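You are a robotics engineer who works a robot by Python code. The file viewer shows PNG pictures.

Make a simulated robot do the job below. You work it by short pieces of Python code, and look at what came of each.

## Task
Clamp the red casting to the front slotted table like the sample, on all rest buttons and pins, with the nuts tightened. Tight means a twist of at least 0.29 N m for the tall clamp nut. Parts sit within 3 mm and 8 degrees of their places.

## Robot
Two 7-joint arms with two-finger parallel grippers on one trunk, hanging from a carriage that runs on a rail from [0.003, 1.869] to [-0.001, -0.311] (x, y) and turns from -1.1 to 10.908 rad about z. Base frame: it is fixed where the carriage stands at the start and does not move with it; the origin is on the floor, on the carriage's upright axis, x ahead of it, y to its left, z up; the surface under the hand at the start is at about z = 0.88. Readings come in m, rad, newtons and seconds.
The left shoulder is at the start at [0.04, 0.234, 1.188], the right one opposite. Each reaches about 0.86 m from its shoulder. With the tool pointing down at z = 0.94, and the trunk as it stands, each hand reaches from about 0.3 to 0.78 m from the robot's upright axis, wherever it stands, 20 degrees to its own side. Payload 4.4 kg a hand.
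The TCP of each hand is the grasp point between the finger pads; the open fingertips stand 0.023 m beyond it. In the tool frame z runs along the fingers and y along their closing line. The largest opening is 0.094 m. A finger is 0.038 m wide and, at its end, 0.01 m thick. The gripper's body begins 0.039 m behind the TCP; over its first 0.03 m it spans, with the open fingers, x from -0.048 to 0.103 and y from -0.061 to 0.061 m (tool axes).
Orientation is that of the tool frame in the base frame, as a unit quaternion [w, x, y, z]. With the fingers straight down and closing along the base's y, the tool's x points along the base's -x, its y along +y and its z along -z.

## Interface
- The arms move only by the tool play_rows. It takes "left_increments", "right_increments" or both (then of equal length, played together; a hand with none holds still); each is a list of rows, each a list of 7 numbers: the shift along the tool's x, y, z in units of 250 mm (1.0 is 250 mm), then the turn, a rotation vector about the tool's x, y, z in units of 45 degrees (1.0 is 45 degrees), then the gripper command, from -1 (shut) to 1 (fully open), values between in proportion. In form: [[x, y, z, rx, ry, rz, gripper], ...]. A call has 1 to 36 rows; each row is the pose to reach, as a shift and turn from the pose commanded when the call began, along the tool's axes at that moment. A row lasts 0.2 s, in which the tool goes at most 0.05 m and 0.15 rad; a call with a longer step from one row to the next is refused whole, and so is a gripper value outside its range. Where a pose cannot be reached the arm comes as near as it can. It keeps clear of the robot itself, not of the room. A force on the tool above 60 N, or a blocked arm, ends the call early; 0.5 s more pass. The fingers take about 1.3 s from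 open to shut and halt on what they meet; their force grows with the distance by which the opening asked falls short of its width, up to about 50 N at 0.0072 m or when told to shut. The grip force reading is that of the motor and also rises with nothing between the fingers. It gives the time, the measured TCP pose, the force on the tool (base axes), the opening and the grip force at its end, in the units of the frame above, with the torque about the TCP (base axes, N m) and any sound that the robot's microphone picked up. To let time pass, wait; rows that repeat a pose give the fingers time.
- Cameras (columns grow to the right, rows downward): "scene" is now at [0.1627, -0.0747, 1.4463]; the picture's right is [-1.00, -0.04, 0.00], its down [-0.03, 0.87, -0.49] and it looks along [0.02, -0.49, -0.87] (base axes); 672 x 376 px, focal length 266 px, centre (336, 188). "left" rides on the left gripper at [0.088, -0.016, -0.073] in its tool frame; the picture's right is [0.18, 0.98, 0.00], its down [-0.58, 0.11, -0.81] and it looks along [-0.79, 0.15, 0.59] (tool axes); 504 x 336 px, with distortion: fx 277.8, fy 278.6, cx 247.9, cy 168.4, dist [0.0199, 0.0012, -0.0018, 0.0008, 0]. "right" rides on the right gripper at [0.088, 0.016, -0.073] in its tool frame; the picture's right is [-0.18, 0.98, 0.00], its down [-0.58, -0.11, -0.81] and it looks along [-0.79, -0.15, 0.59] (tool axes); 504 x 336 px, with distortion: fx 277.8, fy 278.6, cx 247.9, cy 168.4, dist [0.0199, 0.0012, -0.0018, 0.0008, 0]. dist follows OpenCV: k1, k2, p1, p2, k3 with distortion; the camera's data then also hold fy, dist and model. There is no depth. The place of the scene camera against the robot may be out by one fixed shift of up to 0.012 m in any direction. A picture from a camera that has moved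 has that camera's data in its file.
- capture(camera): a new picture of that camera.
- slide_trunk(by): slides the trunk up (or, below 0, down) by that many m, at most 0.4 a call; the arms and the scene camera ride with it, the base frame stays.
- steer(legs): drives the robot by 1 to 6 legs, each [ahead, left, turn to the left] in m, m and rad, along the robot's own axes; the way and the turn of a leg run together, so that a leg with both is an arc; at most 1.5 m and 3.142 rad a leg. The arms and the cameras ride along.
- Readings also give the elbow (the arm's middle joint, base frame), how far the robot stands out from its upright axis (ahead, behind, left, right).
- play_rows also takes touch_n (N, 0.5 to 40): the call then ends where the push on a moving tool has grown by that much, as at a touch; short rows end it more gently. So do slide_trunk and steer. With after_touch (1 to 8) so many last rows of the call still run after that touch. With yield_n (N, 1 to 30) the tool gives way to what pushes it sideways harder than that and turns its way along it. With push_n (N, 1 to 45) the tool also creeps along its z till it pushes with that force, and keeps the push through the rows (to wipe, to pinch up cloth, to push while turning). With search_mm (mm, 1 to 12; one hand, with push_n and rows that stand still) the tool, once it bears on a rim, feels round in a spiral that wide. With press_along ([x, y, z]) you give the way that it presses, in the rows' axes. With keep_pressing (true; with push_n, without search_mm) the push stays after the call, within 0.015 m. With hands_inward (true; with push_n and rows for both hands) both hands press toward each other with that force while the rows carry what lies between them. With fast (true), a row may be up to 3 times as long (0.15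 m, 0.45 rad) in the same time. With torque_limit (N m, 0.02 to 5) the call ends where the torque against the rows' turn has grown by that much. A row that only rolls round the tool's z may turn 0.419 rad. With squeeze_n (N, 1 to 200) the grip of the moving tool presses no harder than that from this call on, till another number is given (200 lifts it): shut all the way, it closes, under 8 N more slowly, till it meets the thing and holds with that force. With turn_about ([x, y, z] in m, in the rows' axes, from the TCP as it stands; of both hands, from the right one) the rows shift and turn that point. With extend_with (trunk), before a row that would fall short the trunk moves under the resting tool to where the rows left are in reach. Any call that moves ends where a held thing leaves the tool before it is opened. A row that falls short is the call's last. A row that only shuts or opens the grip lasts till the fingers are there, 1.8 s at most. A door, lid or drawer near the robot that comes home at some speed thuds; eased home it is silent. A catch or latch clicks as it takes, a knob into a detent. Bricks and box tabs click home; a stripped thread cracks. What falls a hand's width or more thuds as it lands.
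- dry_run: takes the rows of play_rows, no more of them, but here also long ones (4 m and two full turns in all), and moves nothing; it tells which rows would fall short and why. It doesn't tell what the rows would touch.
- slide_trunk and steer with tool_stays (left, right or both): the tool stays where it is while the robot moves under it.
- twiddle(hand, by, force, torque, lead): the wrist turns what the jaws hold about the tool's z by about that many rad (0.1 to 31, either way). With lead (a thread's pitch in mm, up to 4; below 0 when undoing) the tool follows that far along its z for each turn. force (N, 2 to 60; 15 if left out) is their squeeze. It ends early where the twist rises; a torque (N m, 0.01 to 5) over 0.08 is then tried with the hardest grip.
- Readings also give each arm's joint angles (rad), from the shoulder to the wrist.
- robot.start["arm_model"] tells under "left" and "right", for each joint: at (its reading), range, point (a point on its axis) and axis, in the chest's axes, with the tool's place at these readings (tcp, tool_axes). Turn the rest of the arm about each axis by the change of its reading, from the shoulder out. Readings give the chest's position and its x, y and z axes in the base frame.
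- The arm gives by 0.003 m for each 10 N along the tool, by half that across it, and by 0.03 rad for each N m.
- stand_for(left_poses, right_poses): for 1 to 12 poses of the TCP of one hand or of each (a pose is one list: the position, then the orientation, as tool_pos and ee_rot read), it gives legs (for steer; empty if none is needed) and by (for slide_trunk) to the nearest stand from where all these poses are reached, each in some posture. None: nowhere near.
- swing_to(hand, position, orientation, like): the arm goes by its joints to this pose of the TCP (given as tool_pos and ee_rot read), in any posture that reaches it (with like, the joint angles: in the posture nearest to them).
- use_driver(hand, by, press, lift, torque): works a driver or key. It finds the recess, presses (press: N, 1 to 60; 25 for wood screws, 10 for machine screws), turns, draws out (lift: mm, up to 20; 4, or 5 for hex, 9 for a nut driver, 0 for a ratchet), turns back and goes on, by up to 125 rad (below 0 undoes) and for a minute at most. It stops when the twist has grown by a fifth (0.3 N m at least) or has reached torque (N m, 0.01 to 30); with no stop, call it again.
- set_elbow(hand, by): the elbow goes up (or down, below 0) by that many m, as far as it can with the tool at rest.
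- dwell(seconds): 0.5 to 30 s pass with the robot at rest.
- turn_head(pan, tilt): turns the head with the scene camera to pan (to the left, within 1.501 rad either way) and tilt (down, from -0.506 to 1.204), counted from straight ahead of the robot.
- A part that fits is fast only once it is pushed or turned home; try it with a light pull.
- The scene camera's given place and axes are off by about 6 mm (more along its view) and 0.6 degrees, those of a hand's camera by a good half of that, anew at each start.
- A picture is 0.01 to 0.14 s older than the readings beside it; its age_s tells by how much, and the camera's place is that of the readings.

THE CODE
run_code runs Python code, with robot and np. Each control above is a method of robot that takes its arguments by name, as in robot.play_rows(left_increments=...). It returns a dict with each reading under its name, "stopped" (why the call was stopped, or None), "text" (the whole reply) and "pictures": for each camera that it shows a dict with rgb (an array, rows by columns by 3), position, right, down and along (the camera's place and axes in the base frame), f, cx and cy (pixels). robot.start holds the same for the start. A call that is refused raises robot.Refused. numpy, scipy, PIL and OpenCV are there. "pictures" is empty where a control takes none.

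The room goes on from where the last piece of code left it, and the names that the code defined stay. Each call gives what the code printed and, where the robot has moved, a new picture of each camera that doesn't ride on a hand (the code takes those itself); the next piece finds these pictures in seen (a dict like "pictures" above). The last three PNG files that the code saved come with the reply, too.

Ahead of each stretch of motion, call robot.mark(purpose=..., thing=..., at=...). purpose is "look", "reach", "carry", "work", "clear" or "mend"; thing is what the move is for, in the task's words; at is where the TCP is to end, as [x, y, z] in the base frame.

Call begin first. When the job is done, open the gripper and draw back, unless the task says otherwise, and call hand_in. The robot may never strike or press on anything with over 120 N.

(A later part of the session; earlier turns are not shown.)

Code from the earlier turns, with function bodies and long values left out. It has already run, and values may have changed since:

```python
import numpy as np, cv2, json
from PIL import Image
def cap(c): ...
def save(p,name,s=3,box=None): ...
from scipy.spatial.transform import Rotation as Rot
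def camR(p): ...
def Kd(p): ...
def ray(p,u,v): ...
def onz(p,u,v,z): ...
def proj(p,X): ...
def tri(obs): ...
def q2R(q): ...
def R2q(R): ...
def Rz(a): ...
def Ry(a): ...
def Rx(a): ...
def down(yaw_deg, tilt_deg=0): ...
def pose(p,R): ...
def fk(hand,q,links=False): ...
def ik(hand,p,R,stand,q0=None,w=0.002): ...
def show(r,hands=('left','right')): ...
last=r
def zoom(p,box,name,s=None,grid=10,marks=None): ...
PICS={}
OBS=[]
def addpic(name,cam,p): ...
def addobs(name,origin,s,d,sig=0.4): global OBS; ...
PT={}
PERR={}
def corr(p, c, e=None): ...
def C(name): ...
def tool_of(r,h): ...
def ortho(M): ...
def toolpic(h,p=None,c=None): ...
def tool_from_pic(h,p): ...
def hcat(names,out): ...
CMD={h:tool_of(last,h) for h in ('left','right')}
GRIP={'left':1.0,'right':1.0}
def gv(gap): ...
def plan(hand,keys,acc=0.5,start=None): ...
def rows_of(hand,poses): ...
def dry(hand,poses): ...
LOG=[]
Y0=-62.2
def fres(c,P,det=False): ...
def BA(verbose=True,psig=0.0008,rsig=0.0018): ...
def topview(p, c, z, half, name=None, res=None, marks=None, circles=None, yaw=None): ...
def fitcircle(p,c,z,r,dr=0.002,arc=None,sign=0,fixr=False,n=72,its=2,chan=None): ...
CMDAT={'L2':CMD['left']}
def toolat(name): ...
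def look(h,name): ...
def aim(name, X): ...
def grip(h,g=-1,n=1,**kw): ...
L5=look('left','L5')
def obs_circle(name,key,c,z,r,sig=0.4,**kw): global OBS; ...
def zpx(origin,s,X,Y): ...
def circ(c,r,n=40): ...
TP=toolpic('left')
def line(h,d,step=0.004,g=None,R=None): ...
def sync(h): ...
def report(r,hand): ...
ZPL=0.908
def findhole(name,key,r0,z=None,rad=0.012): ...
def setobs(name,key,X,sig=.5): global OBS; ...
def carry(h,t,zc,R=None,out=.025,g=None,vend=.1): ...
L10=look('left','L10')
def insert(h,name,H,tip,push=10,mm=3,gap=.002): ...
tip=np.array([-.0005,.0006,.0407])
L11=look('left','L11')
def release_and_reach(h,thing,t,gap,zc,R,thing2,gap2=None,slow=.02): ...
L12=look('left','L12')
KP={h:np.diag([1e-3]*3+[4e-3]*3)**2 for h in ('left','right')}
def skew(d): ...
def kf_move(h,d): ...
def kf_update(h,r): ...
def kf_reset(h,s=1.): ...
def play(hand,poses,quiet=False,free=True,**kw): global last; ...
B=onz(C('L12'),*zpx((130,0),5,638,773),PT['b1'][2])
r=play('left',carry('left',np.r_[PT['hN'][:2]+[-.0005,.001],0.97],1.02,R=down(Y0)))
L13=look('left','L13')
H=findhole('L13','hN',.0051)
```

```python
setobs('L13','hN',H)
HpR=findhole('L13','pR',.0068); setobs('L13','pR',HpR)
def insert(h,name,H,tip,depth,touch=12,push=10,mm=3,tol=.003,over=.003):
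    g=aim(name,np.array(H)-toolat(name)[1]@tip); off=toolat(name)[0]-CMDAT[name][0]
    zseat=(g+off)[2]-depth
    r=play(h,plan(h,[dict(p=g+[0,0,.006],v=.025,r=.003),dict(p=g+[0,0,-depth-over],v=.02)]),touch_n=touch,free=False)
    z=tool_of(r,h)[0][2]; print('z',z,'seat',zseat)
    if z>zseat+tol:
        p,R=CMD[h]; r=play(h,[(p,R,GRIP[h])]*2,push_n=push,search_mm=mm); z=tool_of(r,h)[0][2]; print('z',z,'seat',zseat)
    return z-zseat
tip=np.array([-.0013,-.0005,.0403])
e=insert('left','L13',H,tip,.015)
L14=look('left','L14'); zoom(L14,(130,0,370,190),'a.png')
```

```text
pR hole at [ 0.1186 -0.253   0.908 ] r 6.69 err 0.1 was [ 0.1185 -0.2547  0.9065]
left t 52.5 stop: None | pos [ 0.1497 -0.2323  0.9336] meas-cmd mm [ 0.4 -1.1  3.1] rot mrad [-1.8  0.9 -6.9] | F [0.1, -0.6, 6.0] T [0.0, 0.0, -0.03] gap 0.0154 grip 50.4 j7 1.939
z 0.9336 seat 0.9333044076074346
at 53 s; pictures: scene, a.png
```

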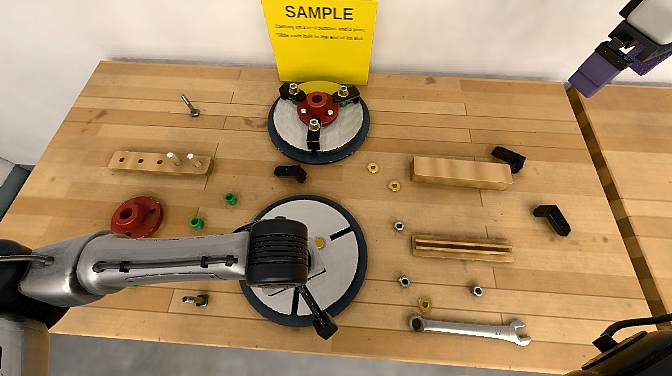

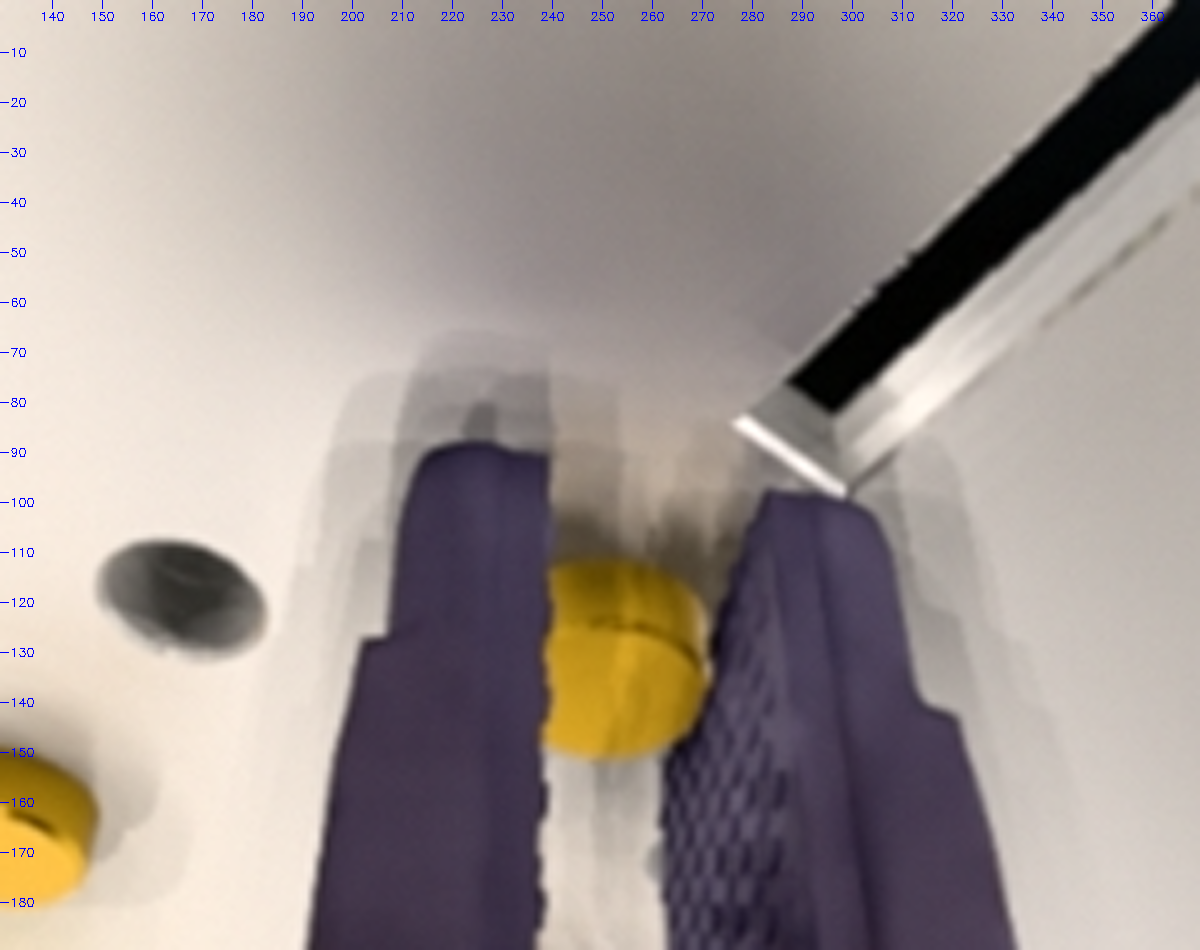

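```python
r=release_and_reach('left','rest button',np.r_[PT['p1'][:2],.942],.029,1.005,down(Y0),'pin',gap2=.026)
L15=look('left','L15'); print(toolat('L15')[0])
zoom(L15,(100,0,400,220),'b.png',marks=proj(C('L15'),np.r_[circ(PT['p1'],.0053),circ(PT['p2'],.0053)]))
S3=cap('scene'); zoom(S3,(230,190,380,330),'a.png')
```

```text
left t 57.3 stop: None | pos [ 0.4553 -0.457   0.9413] meas-cmd mm [-0.  -1.  -0.7] rot mrad [-2.7 -0.7 -1.1] | F [0.3, -0.1, -0.1] T [0.02, 0.04, -0.02] gap 0.0264 grip 0.0 j7 0.749
[ 0.456  -0.4566  0.9424]
at 57 s; pictures: scene, b.png, a.png
```

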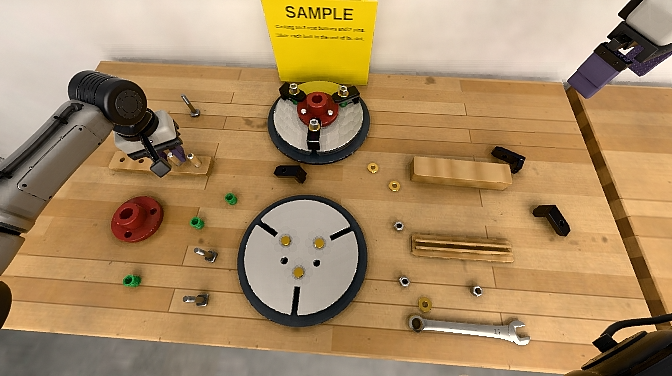

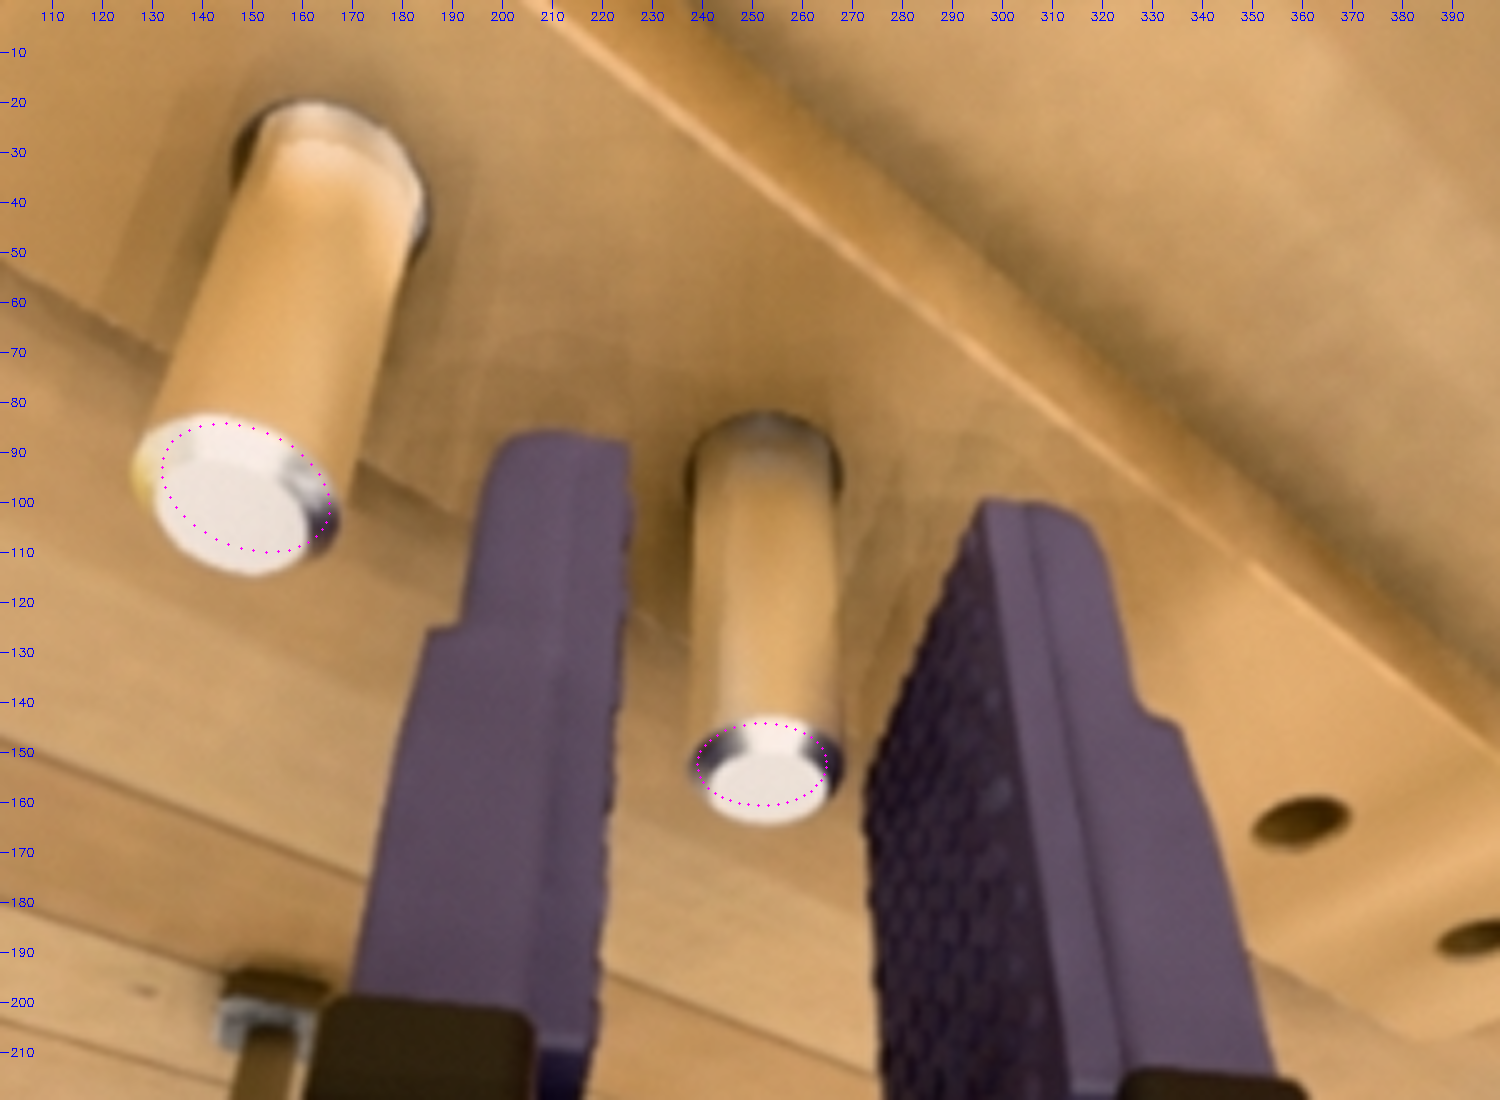

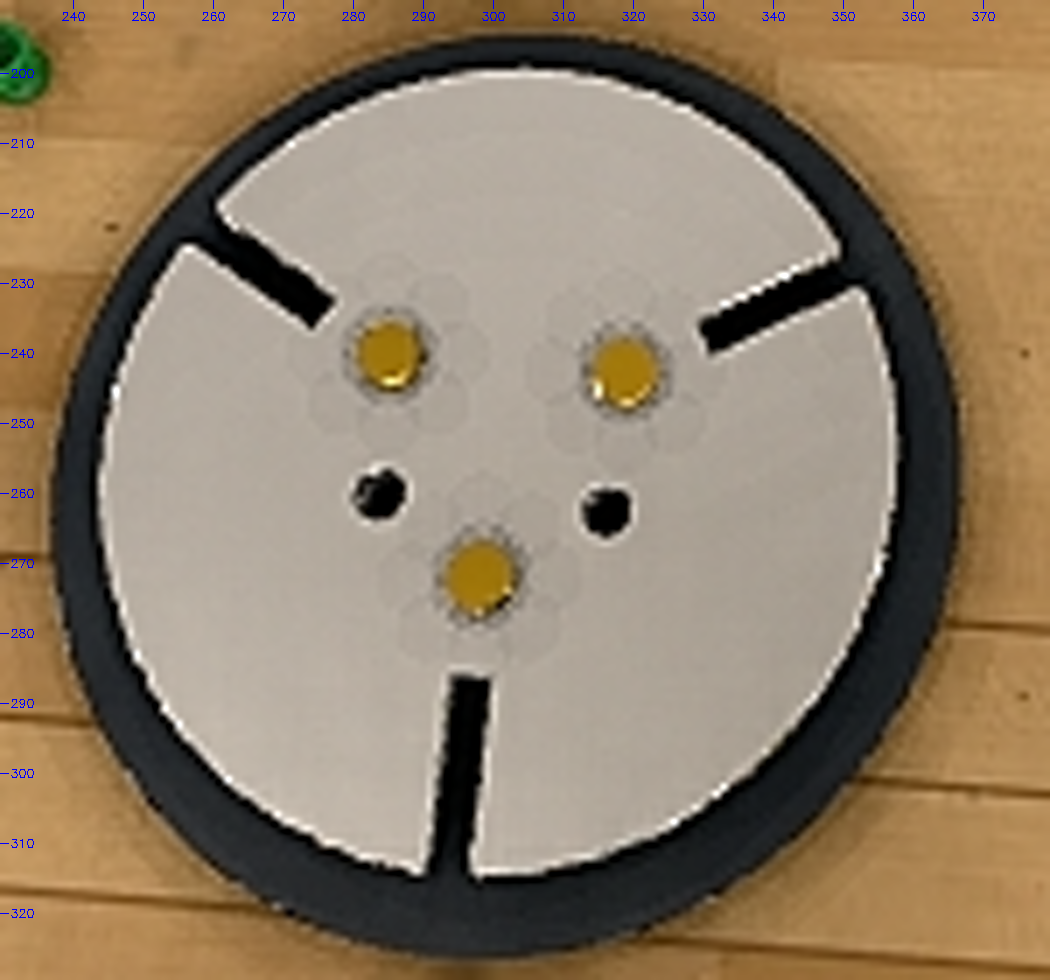

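```python
r=grip('left',free=False); assert 0.008<r['left_finger_gap']<0.014
L16=look('left','L16')
robot.mark(purpose='carry',thing='pin',at=[0.1186,-0.253,0.945])
r=play('left',carry('left',[.1186,-.2533,0.982],1.03,R=down(Y0),out=.022))
L17=look('left','L17'); H=findhole('L17','pR',.0068)
tp,tR=toolat('L16'); ptop=tR.T@(onz(C('L16'),*zpx((100,0),5,767,787),.9365)-tp); print(ptop)
zoom(L17,(150,0,370,190),'a.png',marks=np.r_[proj(C('L17'),circ(H,.0074)),proj(TP,circ(ptop,.005,20)),proj(TP,circ(ptop+[0,0,.048],.0062,20))])
print(toolat('L17')[0])
```

```text
left t 58.3 stop: None | pos [ 0.4553 -0.4571  0.9413] meas-cmd mm [ 0.  -0.9 -0.6] rot mrad [-2.4 -0.7 -0.8] | F [-0.3, -0.1, -1.2] T [-0.02, 0.03, 0.02] gap 0.011 grip 49.7 j7 0.749
  + left_mean force [0.38, -0.18, -0.45]
left t 62.1 stop: None | pos [ 0.1205 -0.2528  0.9798] meas-cmd mm [ 1.9  0.5 -2.2] rot mrad [-3.8 -2.4 -1.1] | F [-0.3, -0.1, -0.4] T [0.03, 0.0, -0.01] gap 0.011 grip 49.9 j7 1.99
pR hole at [ 0.1193 -0.2538  0.908 ] r 6.6 err 0.11 was [ 0.1185 -0.2547  0.9065]
[0.0005 0.0001 0.0059]
[ 0.1202 -0.2527  0.9795]
at 62 s; pictures: scene, a.png
```

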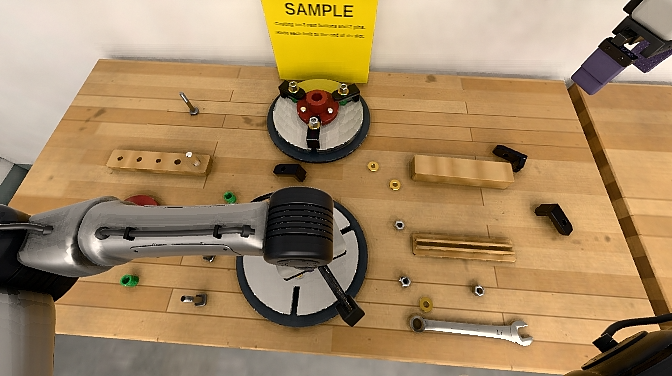

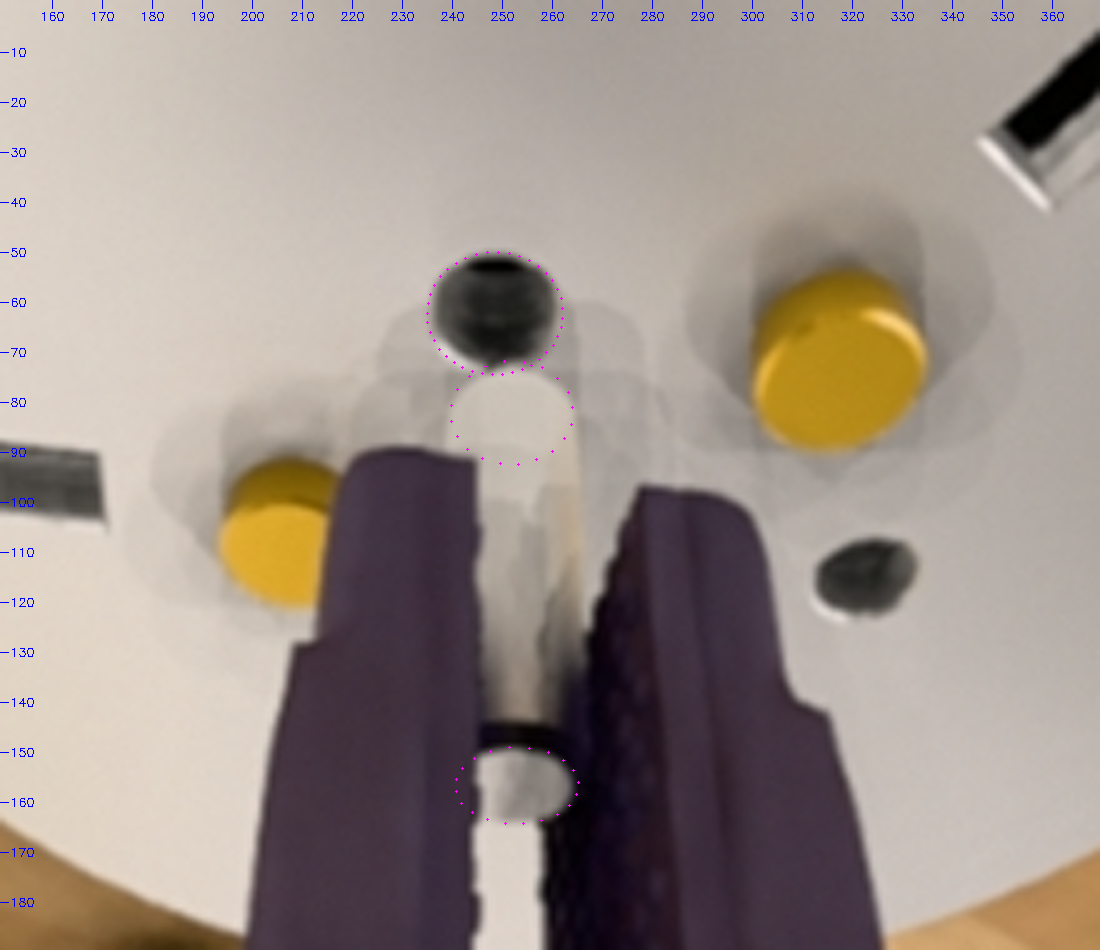

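```python
setobs('L17','pR',H)
tip=np.array([0.0,.0001,.055])
e=insert('left','L17',H,tip,.019,tol=.007,over=.005)
L18=look('left','L18'); zoom(L18,(130,0,370,190),'a.png')
```

```text
left t 64.4 stop: None | pos [ 0.1176 -0.2526  0.9444] meas-cmd mm [-0.2  1.4  3.5] rot mrad [-1.9  0.1 -0.6] | F [-0.1, 1.8, 8.0] T [0.04, -0.02, 0.03] gap 0.011 grip 50.3 j7 1.972
z 0.9444 seat 0.9439996128503028
at 64 s; pictures: scene, a.png
```

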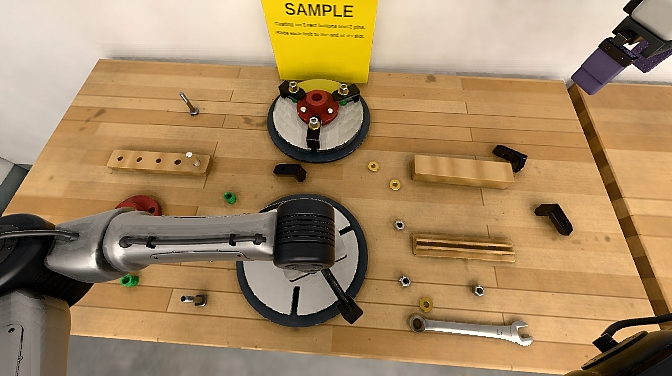

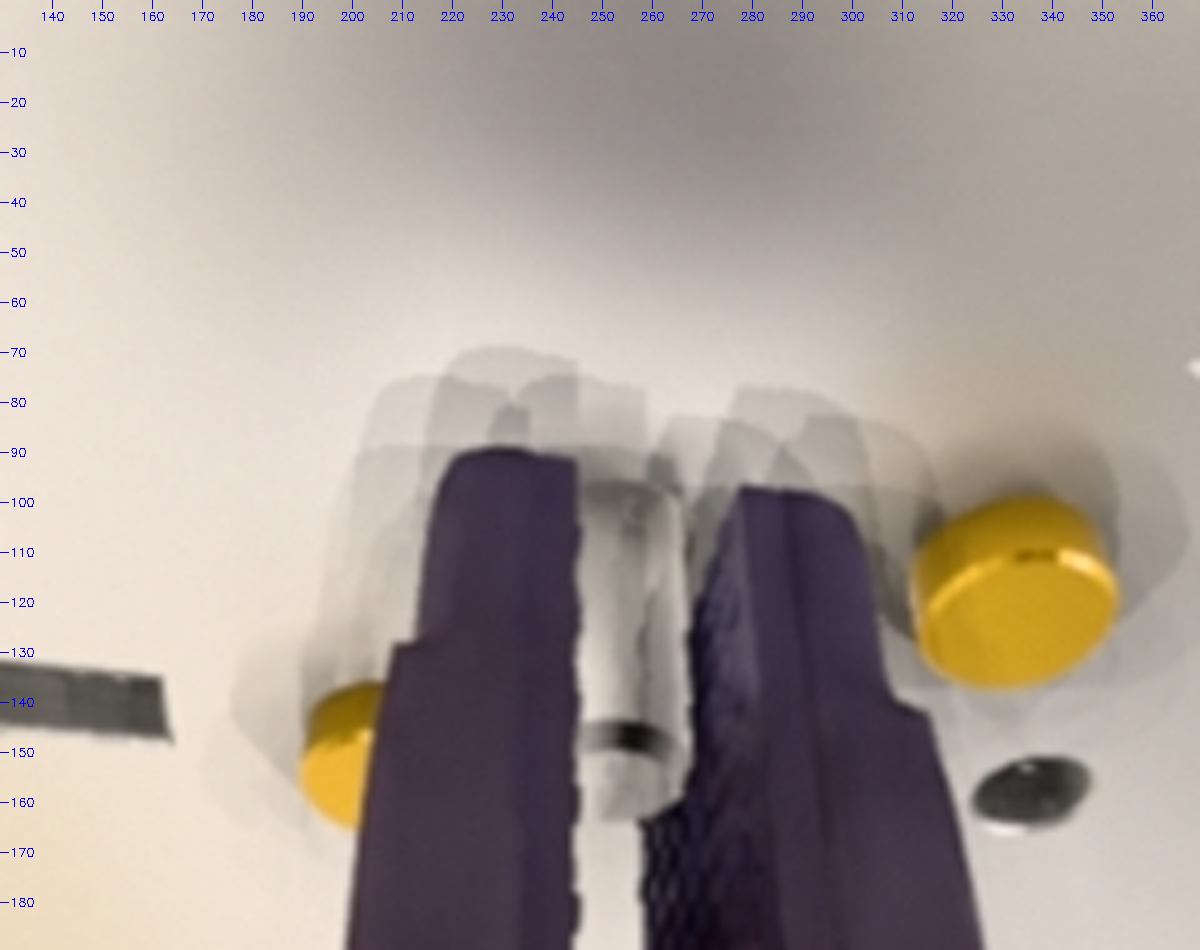

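```python
P2=onz(C('L15'),*zpx((100,0),5,231,519),.9365); P1=onz(C('L15'),*zpx((100,0),5,767,787),.9365); print(P1,P2)
r=release_and_reach('left','pin',np.r_[P2[:2],.942],.026,1.005,down(Y0),'pin')
L19=look('left','L19'); print(toolat('L19')[0])
Pt,rr,e,n=fitcircle(C('L19'),P2,.9365,.005,dr=.0025,arc=(-170,50),sign=-1,fixr=True,its=3); tp,tR=toolat('L19'); pt=tR.T@(Pt-tp); print(Pt,e,n,pt)
zoom(L19,(150,0,370,190),'b.png',marks=proj(C('L19'),circ(Pt,.005)))
if abs(pt[0])<.004 and abs(pt[1])<.002:
    r=grip('left',free=False); assert 0.008<r['left_finger_gap']<0.014
    robot.mark(purpose='carry',thing='pin',at=[0.1805,-0.253,0.945])
    r=play('left',carry('left',[.1805,-.2533,0.984],1.03,R=down(Y0),out=.022))
    L20=look('left','L20'); H=findhole('L20','pL',.0068)
    zoom(L20,(150,0,370,190),'a.png',marks=np.r_[proj(C('L20'),circ(H,.0074)),proj(TP,circ(pt,.005,20)),proj(TP,circ(pt+[0,0,.0475],.0062,20))])
```

```text
[ 0.4559 -0.4561  0.9365] [ 0.4109 -0.4562  0.9365]
left t 68.9 stop: None | pos [ 0.4113 -0.4566  0.9409] meas-cmd mm [ 0.4 -0.4 -1.1] rot mrad [-2.7 -0.7 -1.1] | F [0.0, -0.3, -0.4] T [0.0, 0.02, 0.01] gap 0.0264 grip 0.1 j7 0.869
[ 0.4094 -0.457   0.9427]
[ 0.4103 -0.4571  0.9365] 0.07710393554942767 72 [-0.0006  0.0007  0.0062]
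left t 69.7 stop: None | pos [ 0.4128 -0.4564  0.9429] meas-cmd mm [ 1.8 -0.1  1.1] rot mrad [-2.6 -0.8 -1. ] | F [-0.1, -0.3, 0.9] T [0.02, 0.0, 0.0] gap 0.0109 grip 49.7 j7 0.867
  + left_mean force [0.19, -0.29, -0.06]
left t 72.9 stop: None | pos [ 0.178  -0.255   0.9814] meas-cmd mm [-2.5 -1.7 -2.6] rot mrad [ 1.7 -1.  -1.1] | F [0.3, 0.1, 0.0] T [0.0, -0.01, -0.03] gap 0.0109 grip 50.4 j7 1.848
pL hole at [ 0.1803 -0.2535  0.908 ] r 6.58 err 0.08 was [ 0.1807 -0.2539  0.9065]
at 73 s; pictures: scene, b.png, a.png
```

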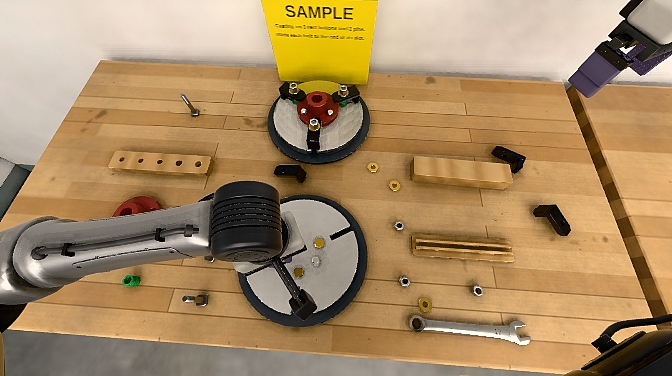

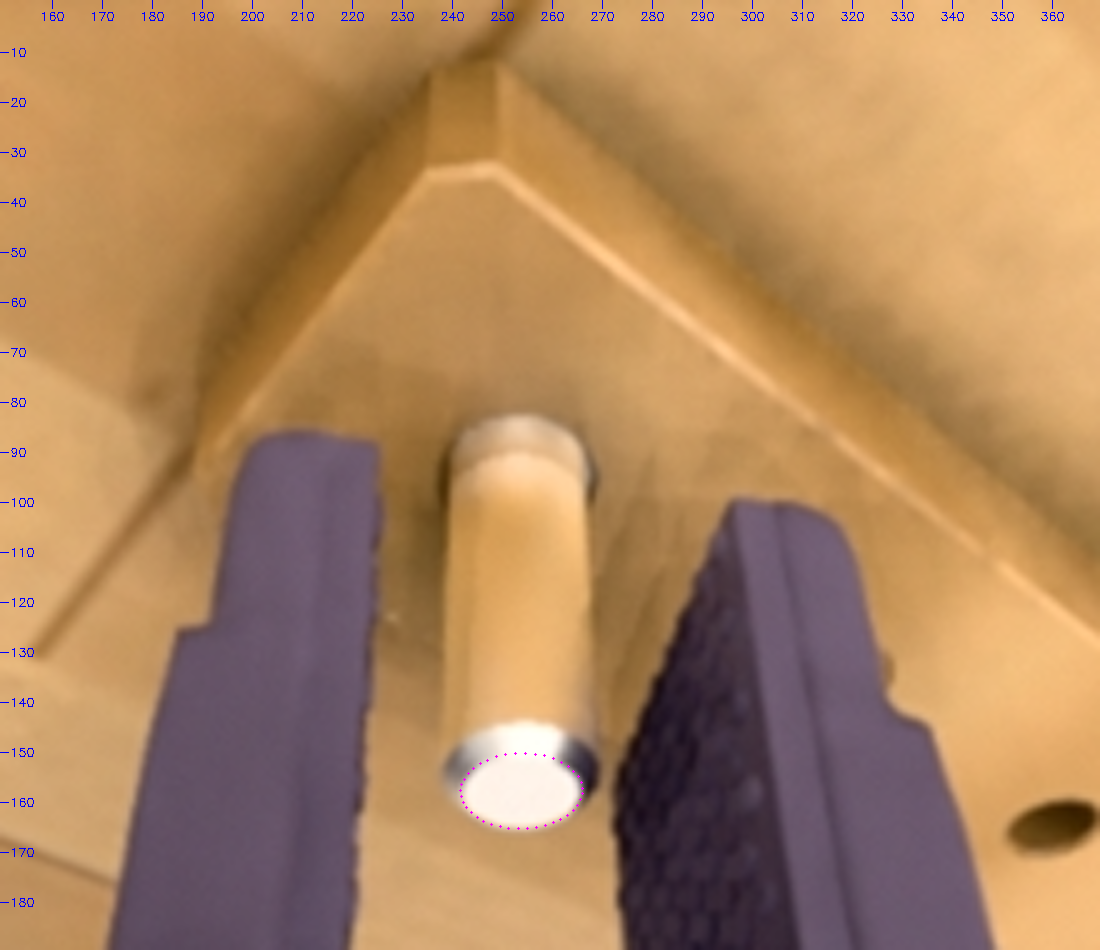

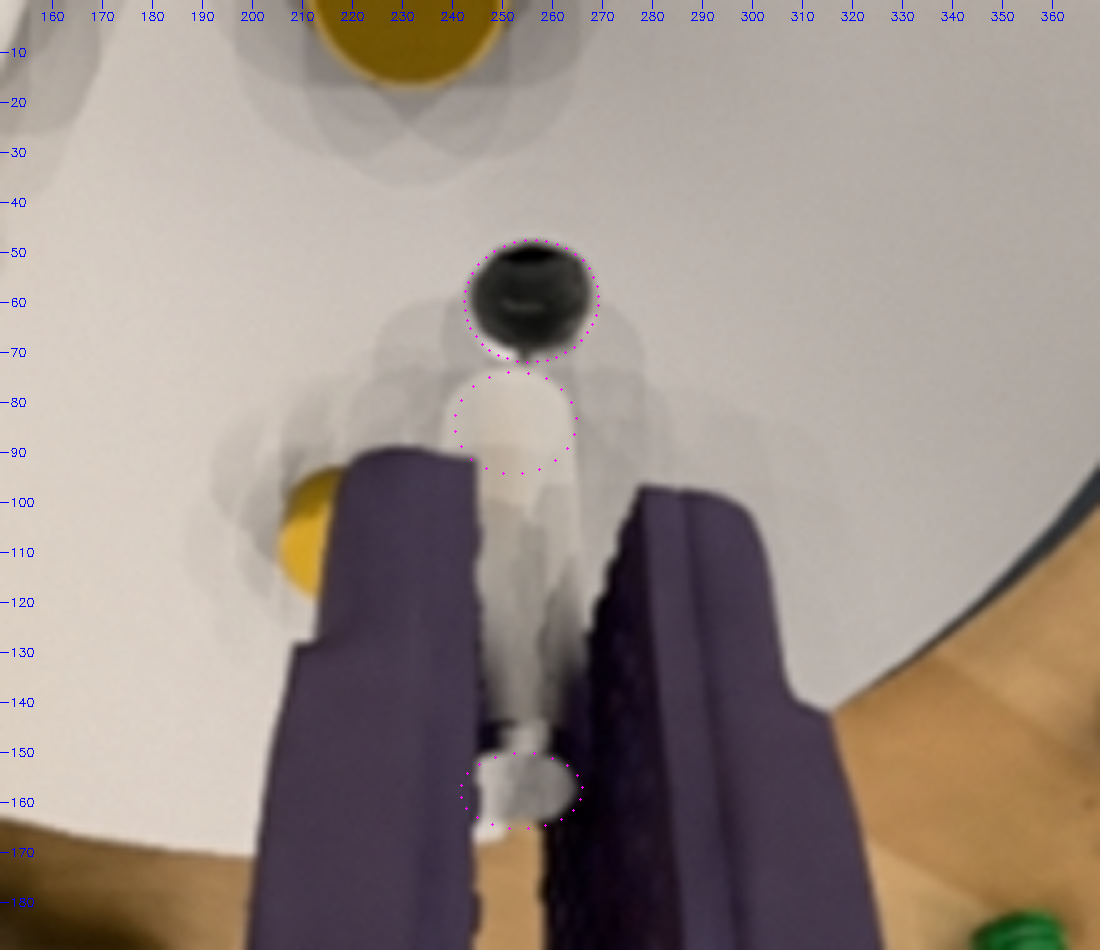

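```python
setobs('L20','pL',H)
tip=np.array([-.0002,-.0001,.055])
e=insert('left','L20',H,tip,.019,tol=.005,over=.004)
L21=look('left','L21'); zoom(L21,(130,0,504,230),'a.png')
```

```text
left t 75.4 stop: None | pos [ 0.1804 -0.2537  0.9431] meas-cmd mm [-2.1 -1.6  2.1] rot mrad [-1.4  6.  -1.4] | F [-2.1, -1.4, 5.8] T [-0.02, 0.07, 0.02] gap 0.0109 grip 50.2 j7 1.824
z 0.9431 seat 0.9440003500778789
at 75 s; pictures: scene, a.png
```

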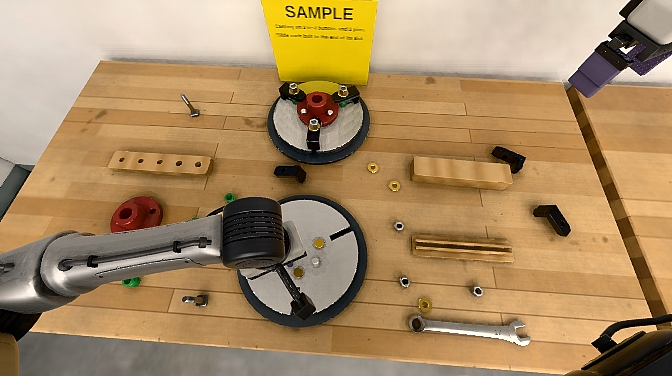

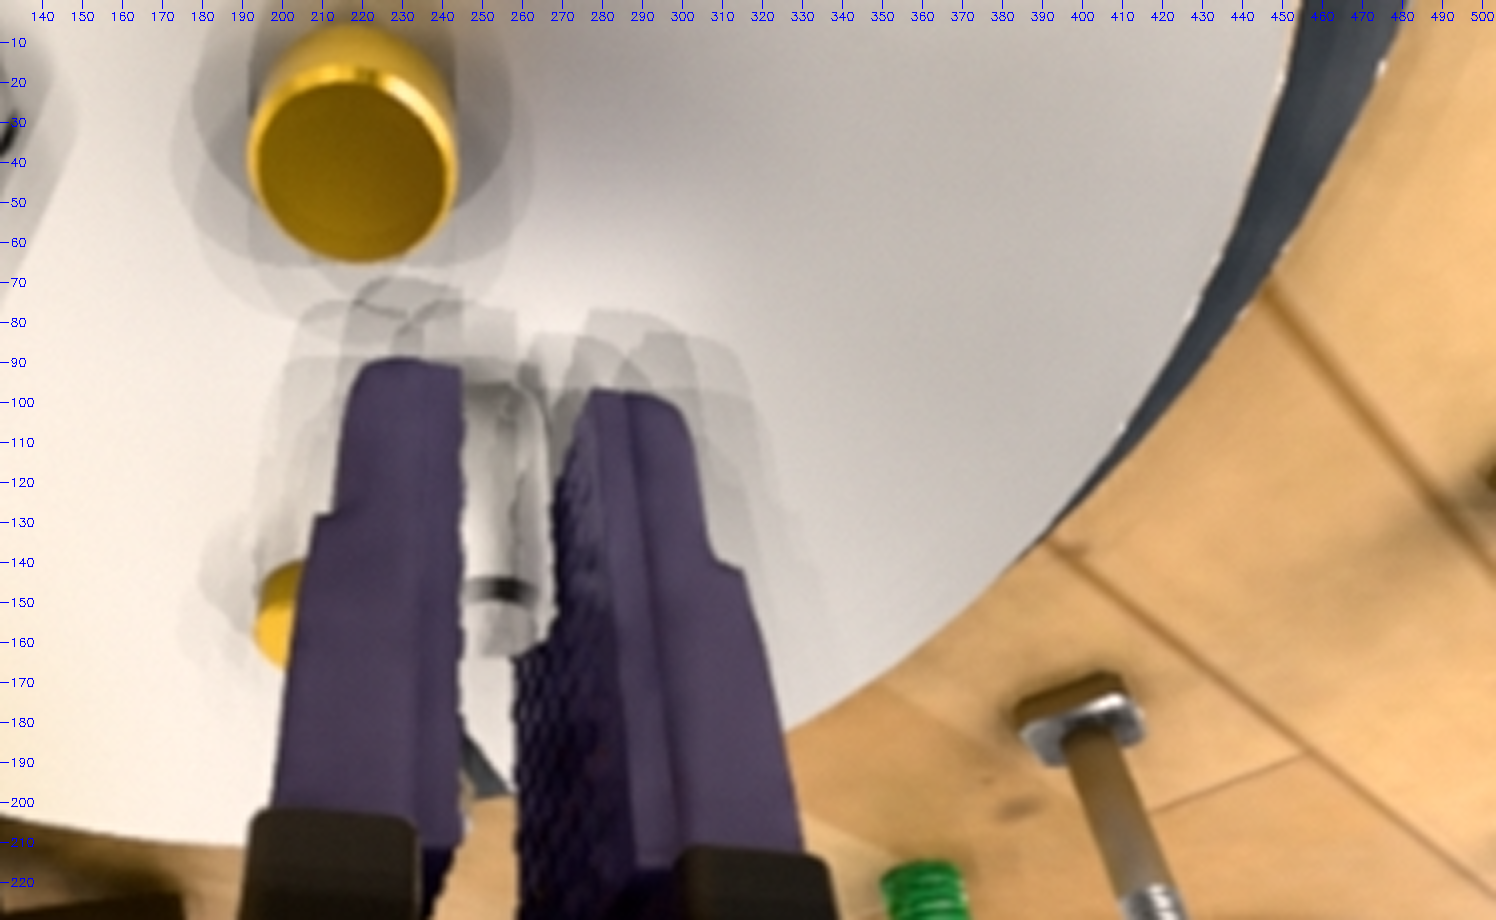

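```python
import time
t0=time.time()
addobs('L21',(130,0),4,dict(j4=(1047,540),j3=(1303,752)),0.7)
BA()
print(time.time()-t0)
for k in ('hL','hR','hN','pL','pR','sN','sL','sR','j1','j3','j4','tb3','snL','snR','snN','spL','spR','sbore','bore','cA','cB'): print(k,PT[k])
Image.fromarray(np.concatenate([np.concatenate([PICS[a][1]['rgb'],PICS[b][1]['rgb'],PICS[c][1]['rgb']],1) for a,b,c in (('L5','L10','L13'),('L14','L17','L20'),('L21','L19','L15'))],0)).save('a.png')
```

```text
cost 475.3 n 168
{'L1': {'cfar': [-2.2, -0.4]}, 'L21': {'j4': [53.8, 32.9], 'j3': [-51.3, -0.3]}, 'L5': {'pL': [-2.4, -0.1]}}
scene [6.5273 6.9722 2.3432] [ 0.7084 -0.3249 -0.0901]
left [-2.5276 -6.8919  5.0388] [-0.3657  0.1047  0.0584]
right [-1.7536 -0.8227  0.8347] [ 0.041   0.1262 -0.1538]
10.981235265731812
hL [ 0.1823 -0.2912  0.9079]
hR [ 0.1167 -0.2911  0.9079]
hN [ 0.1496 -0.2339  0.9079]
pL [ 0.1803 -0.2535  0.9078]
pR [ 0.1186 -0.2539  0.9079]
sN [ 0.1497 -0.2086  0.9079]
sL [ 0.2038 -0.303   0.9079]
sR [ 0.0955 -0.303   0.9079]
j1 [ 0.3908 -0.4031  0.8778]
j3 [ 0.3916 -0.2741  0.8779]
j4 [ 0.3879 -0.2352  0.8777]
tb3 [ 0.4709 -0.6125  0.9472]
snL [ 0.2086 -0.6465  0.9588]
snR [ 0.0898 -0.6467  0.9583]
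snN [ 0.1501 -0.5468  0.9561]
spL [ 0.1813 -0.5959  0.9328]
spR [ 0.1177 -0.5949  0.9344]
sbore [ 0.1491 -0.6119  0.9576]
bore [ 0.5081 -0.3224  0.923 ]
cA [ 0.4771 -0.339   0.8949]
cB [ 0.5123 -0.2867  0.892 ]
at 75 s; pictures: a.png
```

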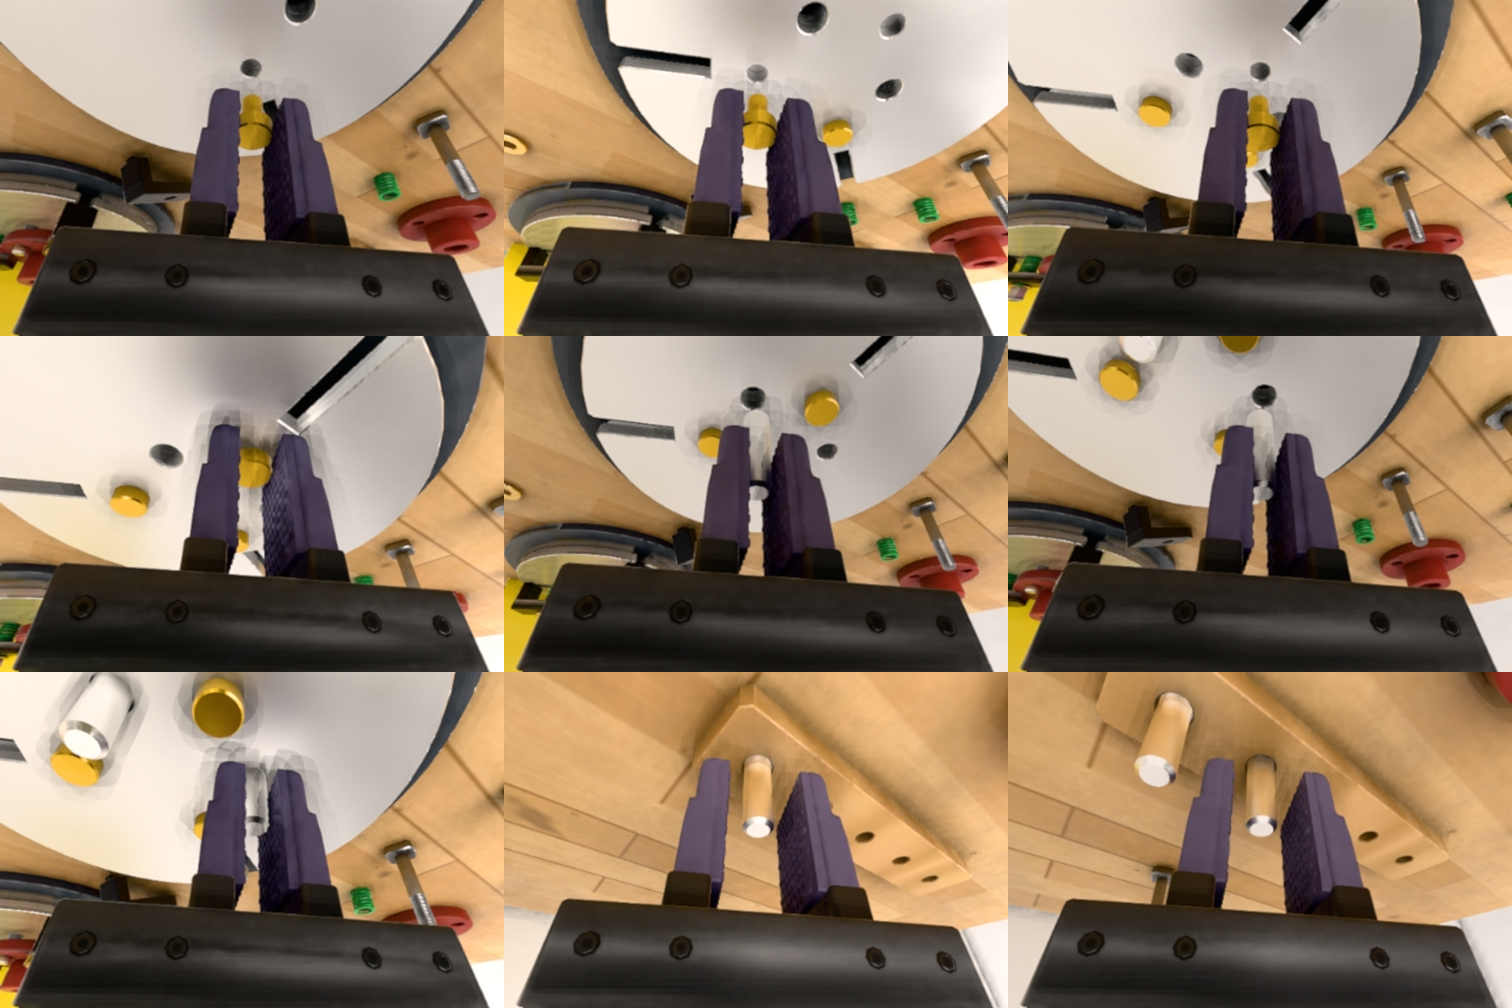

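```python
OBS=[o for o in OBS if not(o[0]=='L21')]; PERR.pop('L21',None)
addobs('L21',(130,0),4,dict(j4=(1303,752)),0.7)
BA()
for k in ('hL','hR','hN','pL','pR','sN','sL','sR','j1','j3','j4','tb3','snL','snR','snN','spL','spR','sbore','bore','cA','cB'): print(k,PT[k])
zoom(L5,(0,140,200,300),'a.png')
ims=[topview(C(n),[.335,-.255],.886,.025) for n in ('L5','L21','L13','S1')]
Image.fromarray(np.concatenate([np.concatenate(ims[:2],1),np.concatenate(ims[2:],1)],0)).resize((1400,1400)).save('b.png')
topview(C('S1'),[.15,-.272],.908,.14,'c.png',circles=[(.1495,-.272,.112)])
```

```text
cost 44.3 n 166
{'L1': {'cfar': [-2.0, -0.3]}, 'L5': {'pL': [-2.4, -0.1]}}
scene [5.8001 6.1886 1.8641] [ 0.6511 -0.2551 -0.0783]
left [-2.5528 -6.7506  4.9997] [-0.2995  0.1183  0.0332]
right [-1.882  -0.77    0.7786] [ 0.0531  0.185  -0.1432]
hL [ 0.1824 -0.2912  0.9079]
hR [ 0.1167 -0.2912  0.9078]
hN [ 0.1498 -0.2339  0.9079]
pL [ 0.1804 -0.2535  0.9078]
pR [ 0.1187 -0.254   0.9078]
sN [ 0.1499 -0.2087  0.9078]
sL [ 0.2039 -0.3032  0.9079]
sR [ 0.0956 -0.3031  0.9078]
j1 [ 0.389  -0.4024  0.8814]
j3 [ 0.3895 -0.2743  0.8814]
j4 [ 0.3873 -0.2343  0.8814]
tb3 [ 0.4701 -0.6117  0.9482]
snL [ 0.2083 -0.6454  0.9601]
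snR [ 0.0898 -0.6459  0.9592]
snN [ 0.15   -0.5462  0.9572]
spL [ 0.1811 -0.5951  0.934 ]
spR [ 0.1177 -0.5942  0.9354]
sbore [ 0.1489 -0.611   0.9588]
bore [ 0.5075 -0.3223  0.9239]
cA [ 0.4766 -0.3388  0.8958]
cB [ 0.5113 -0.2864  0.8937]
at 75 s; pictures: a.png, b.png, c.png
```

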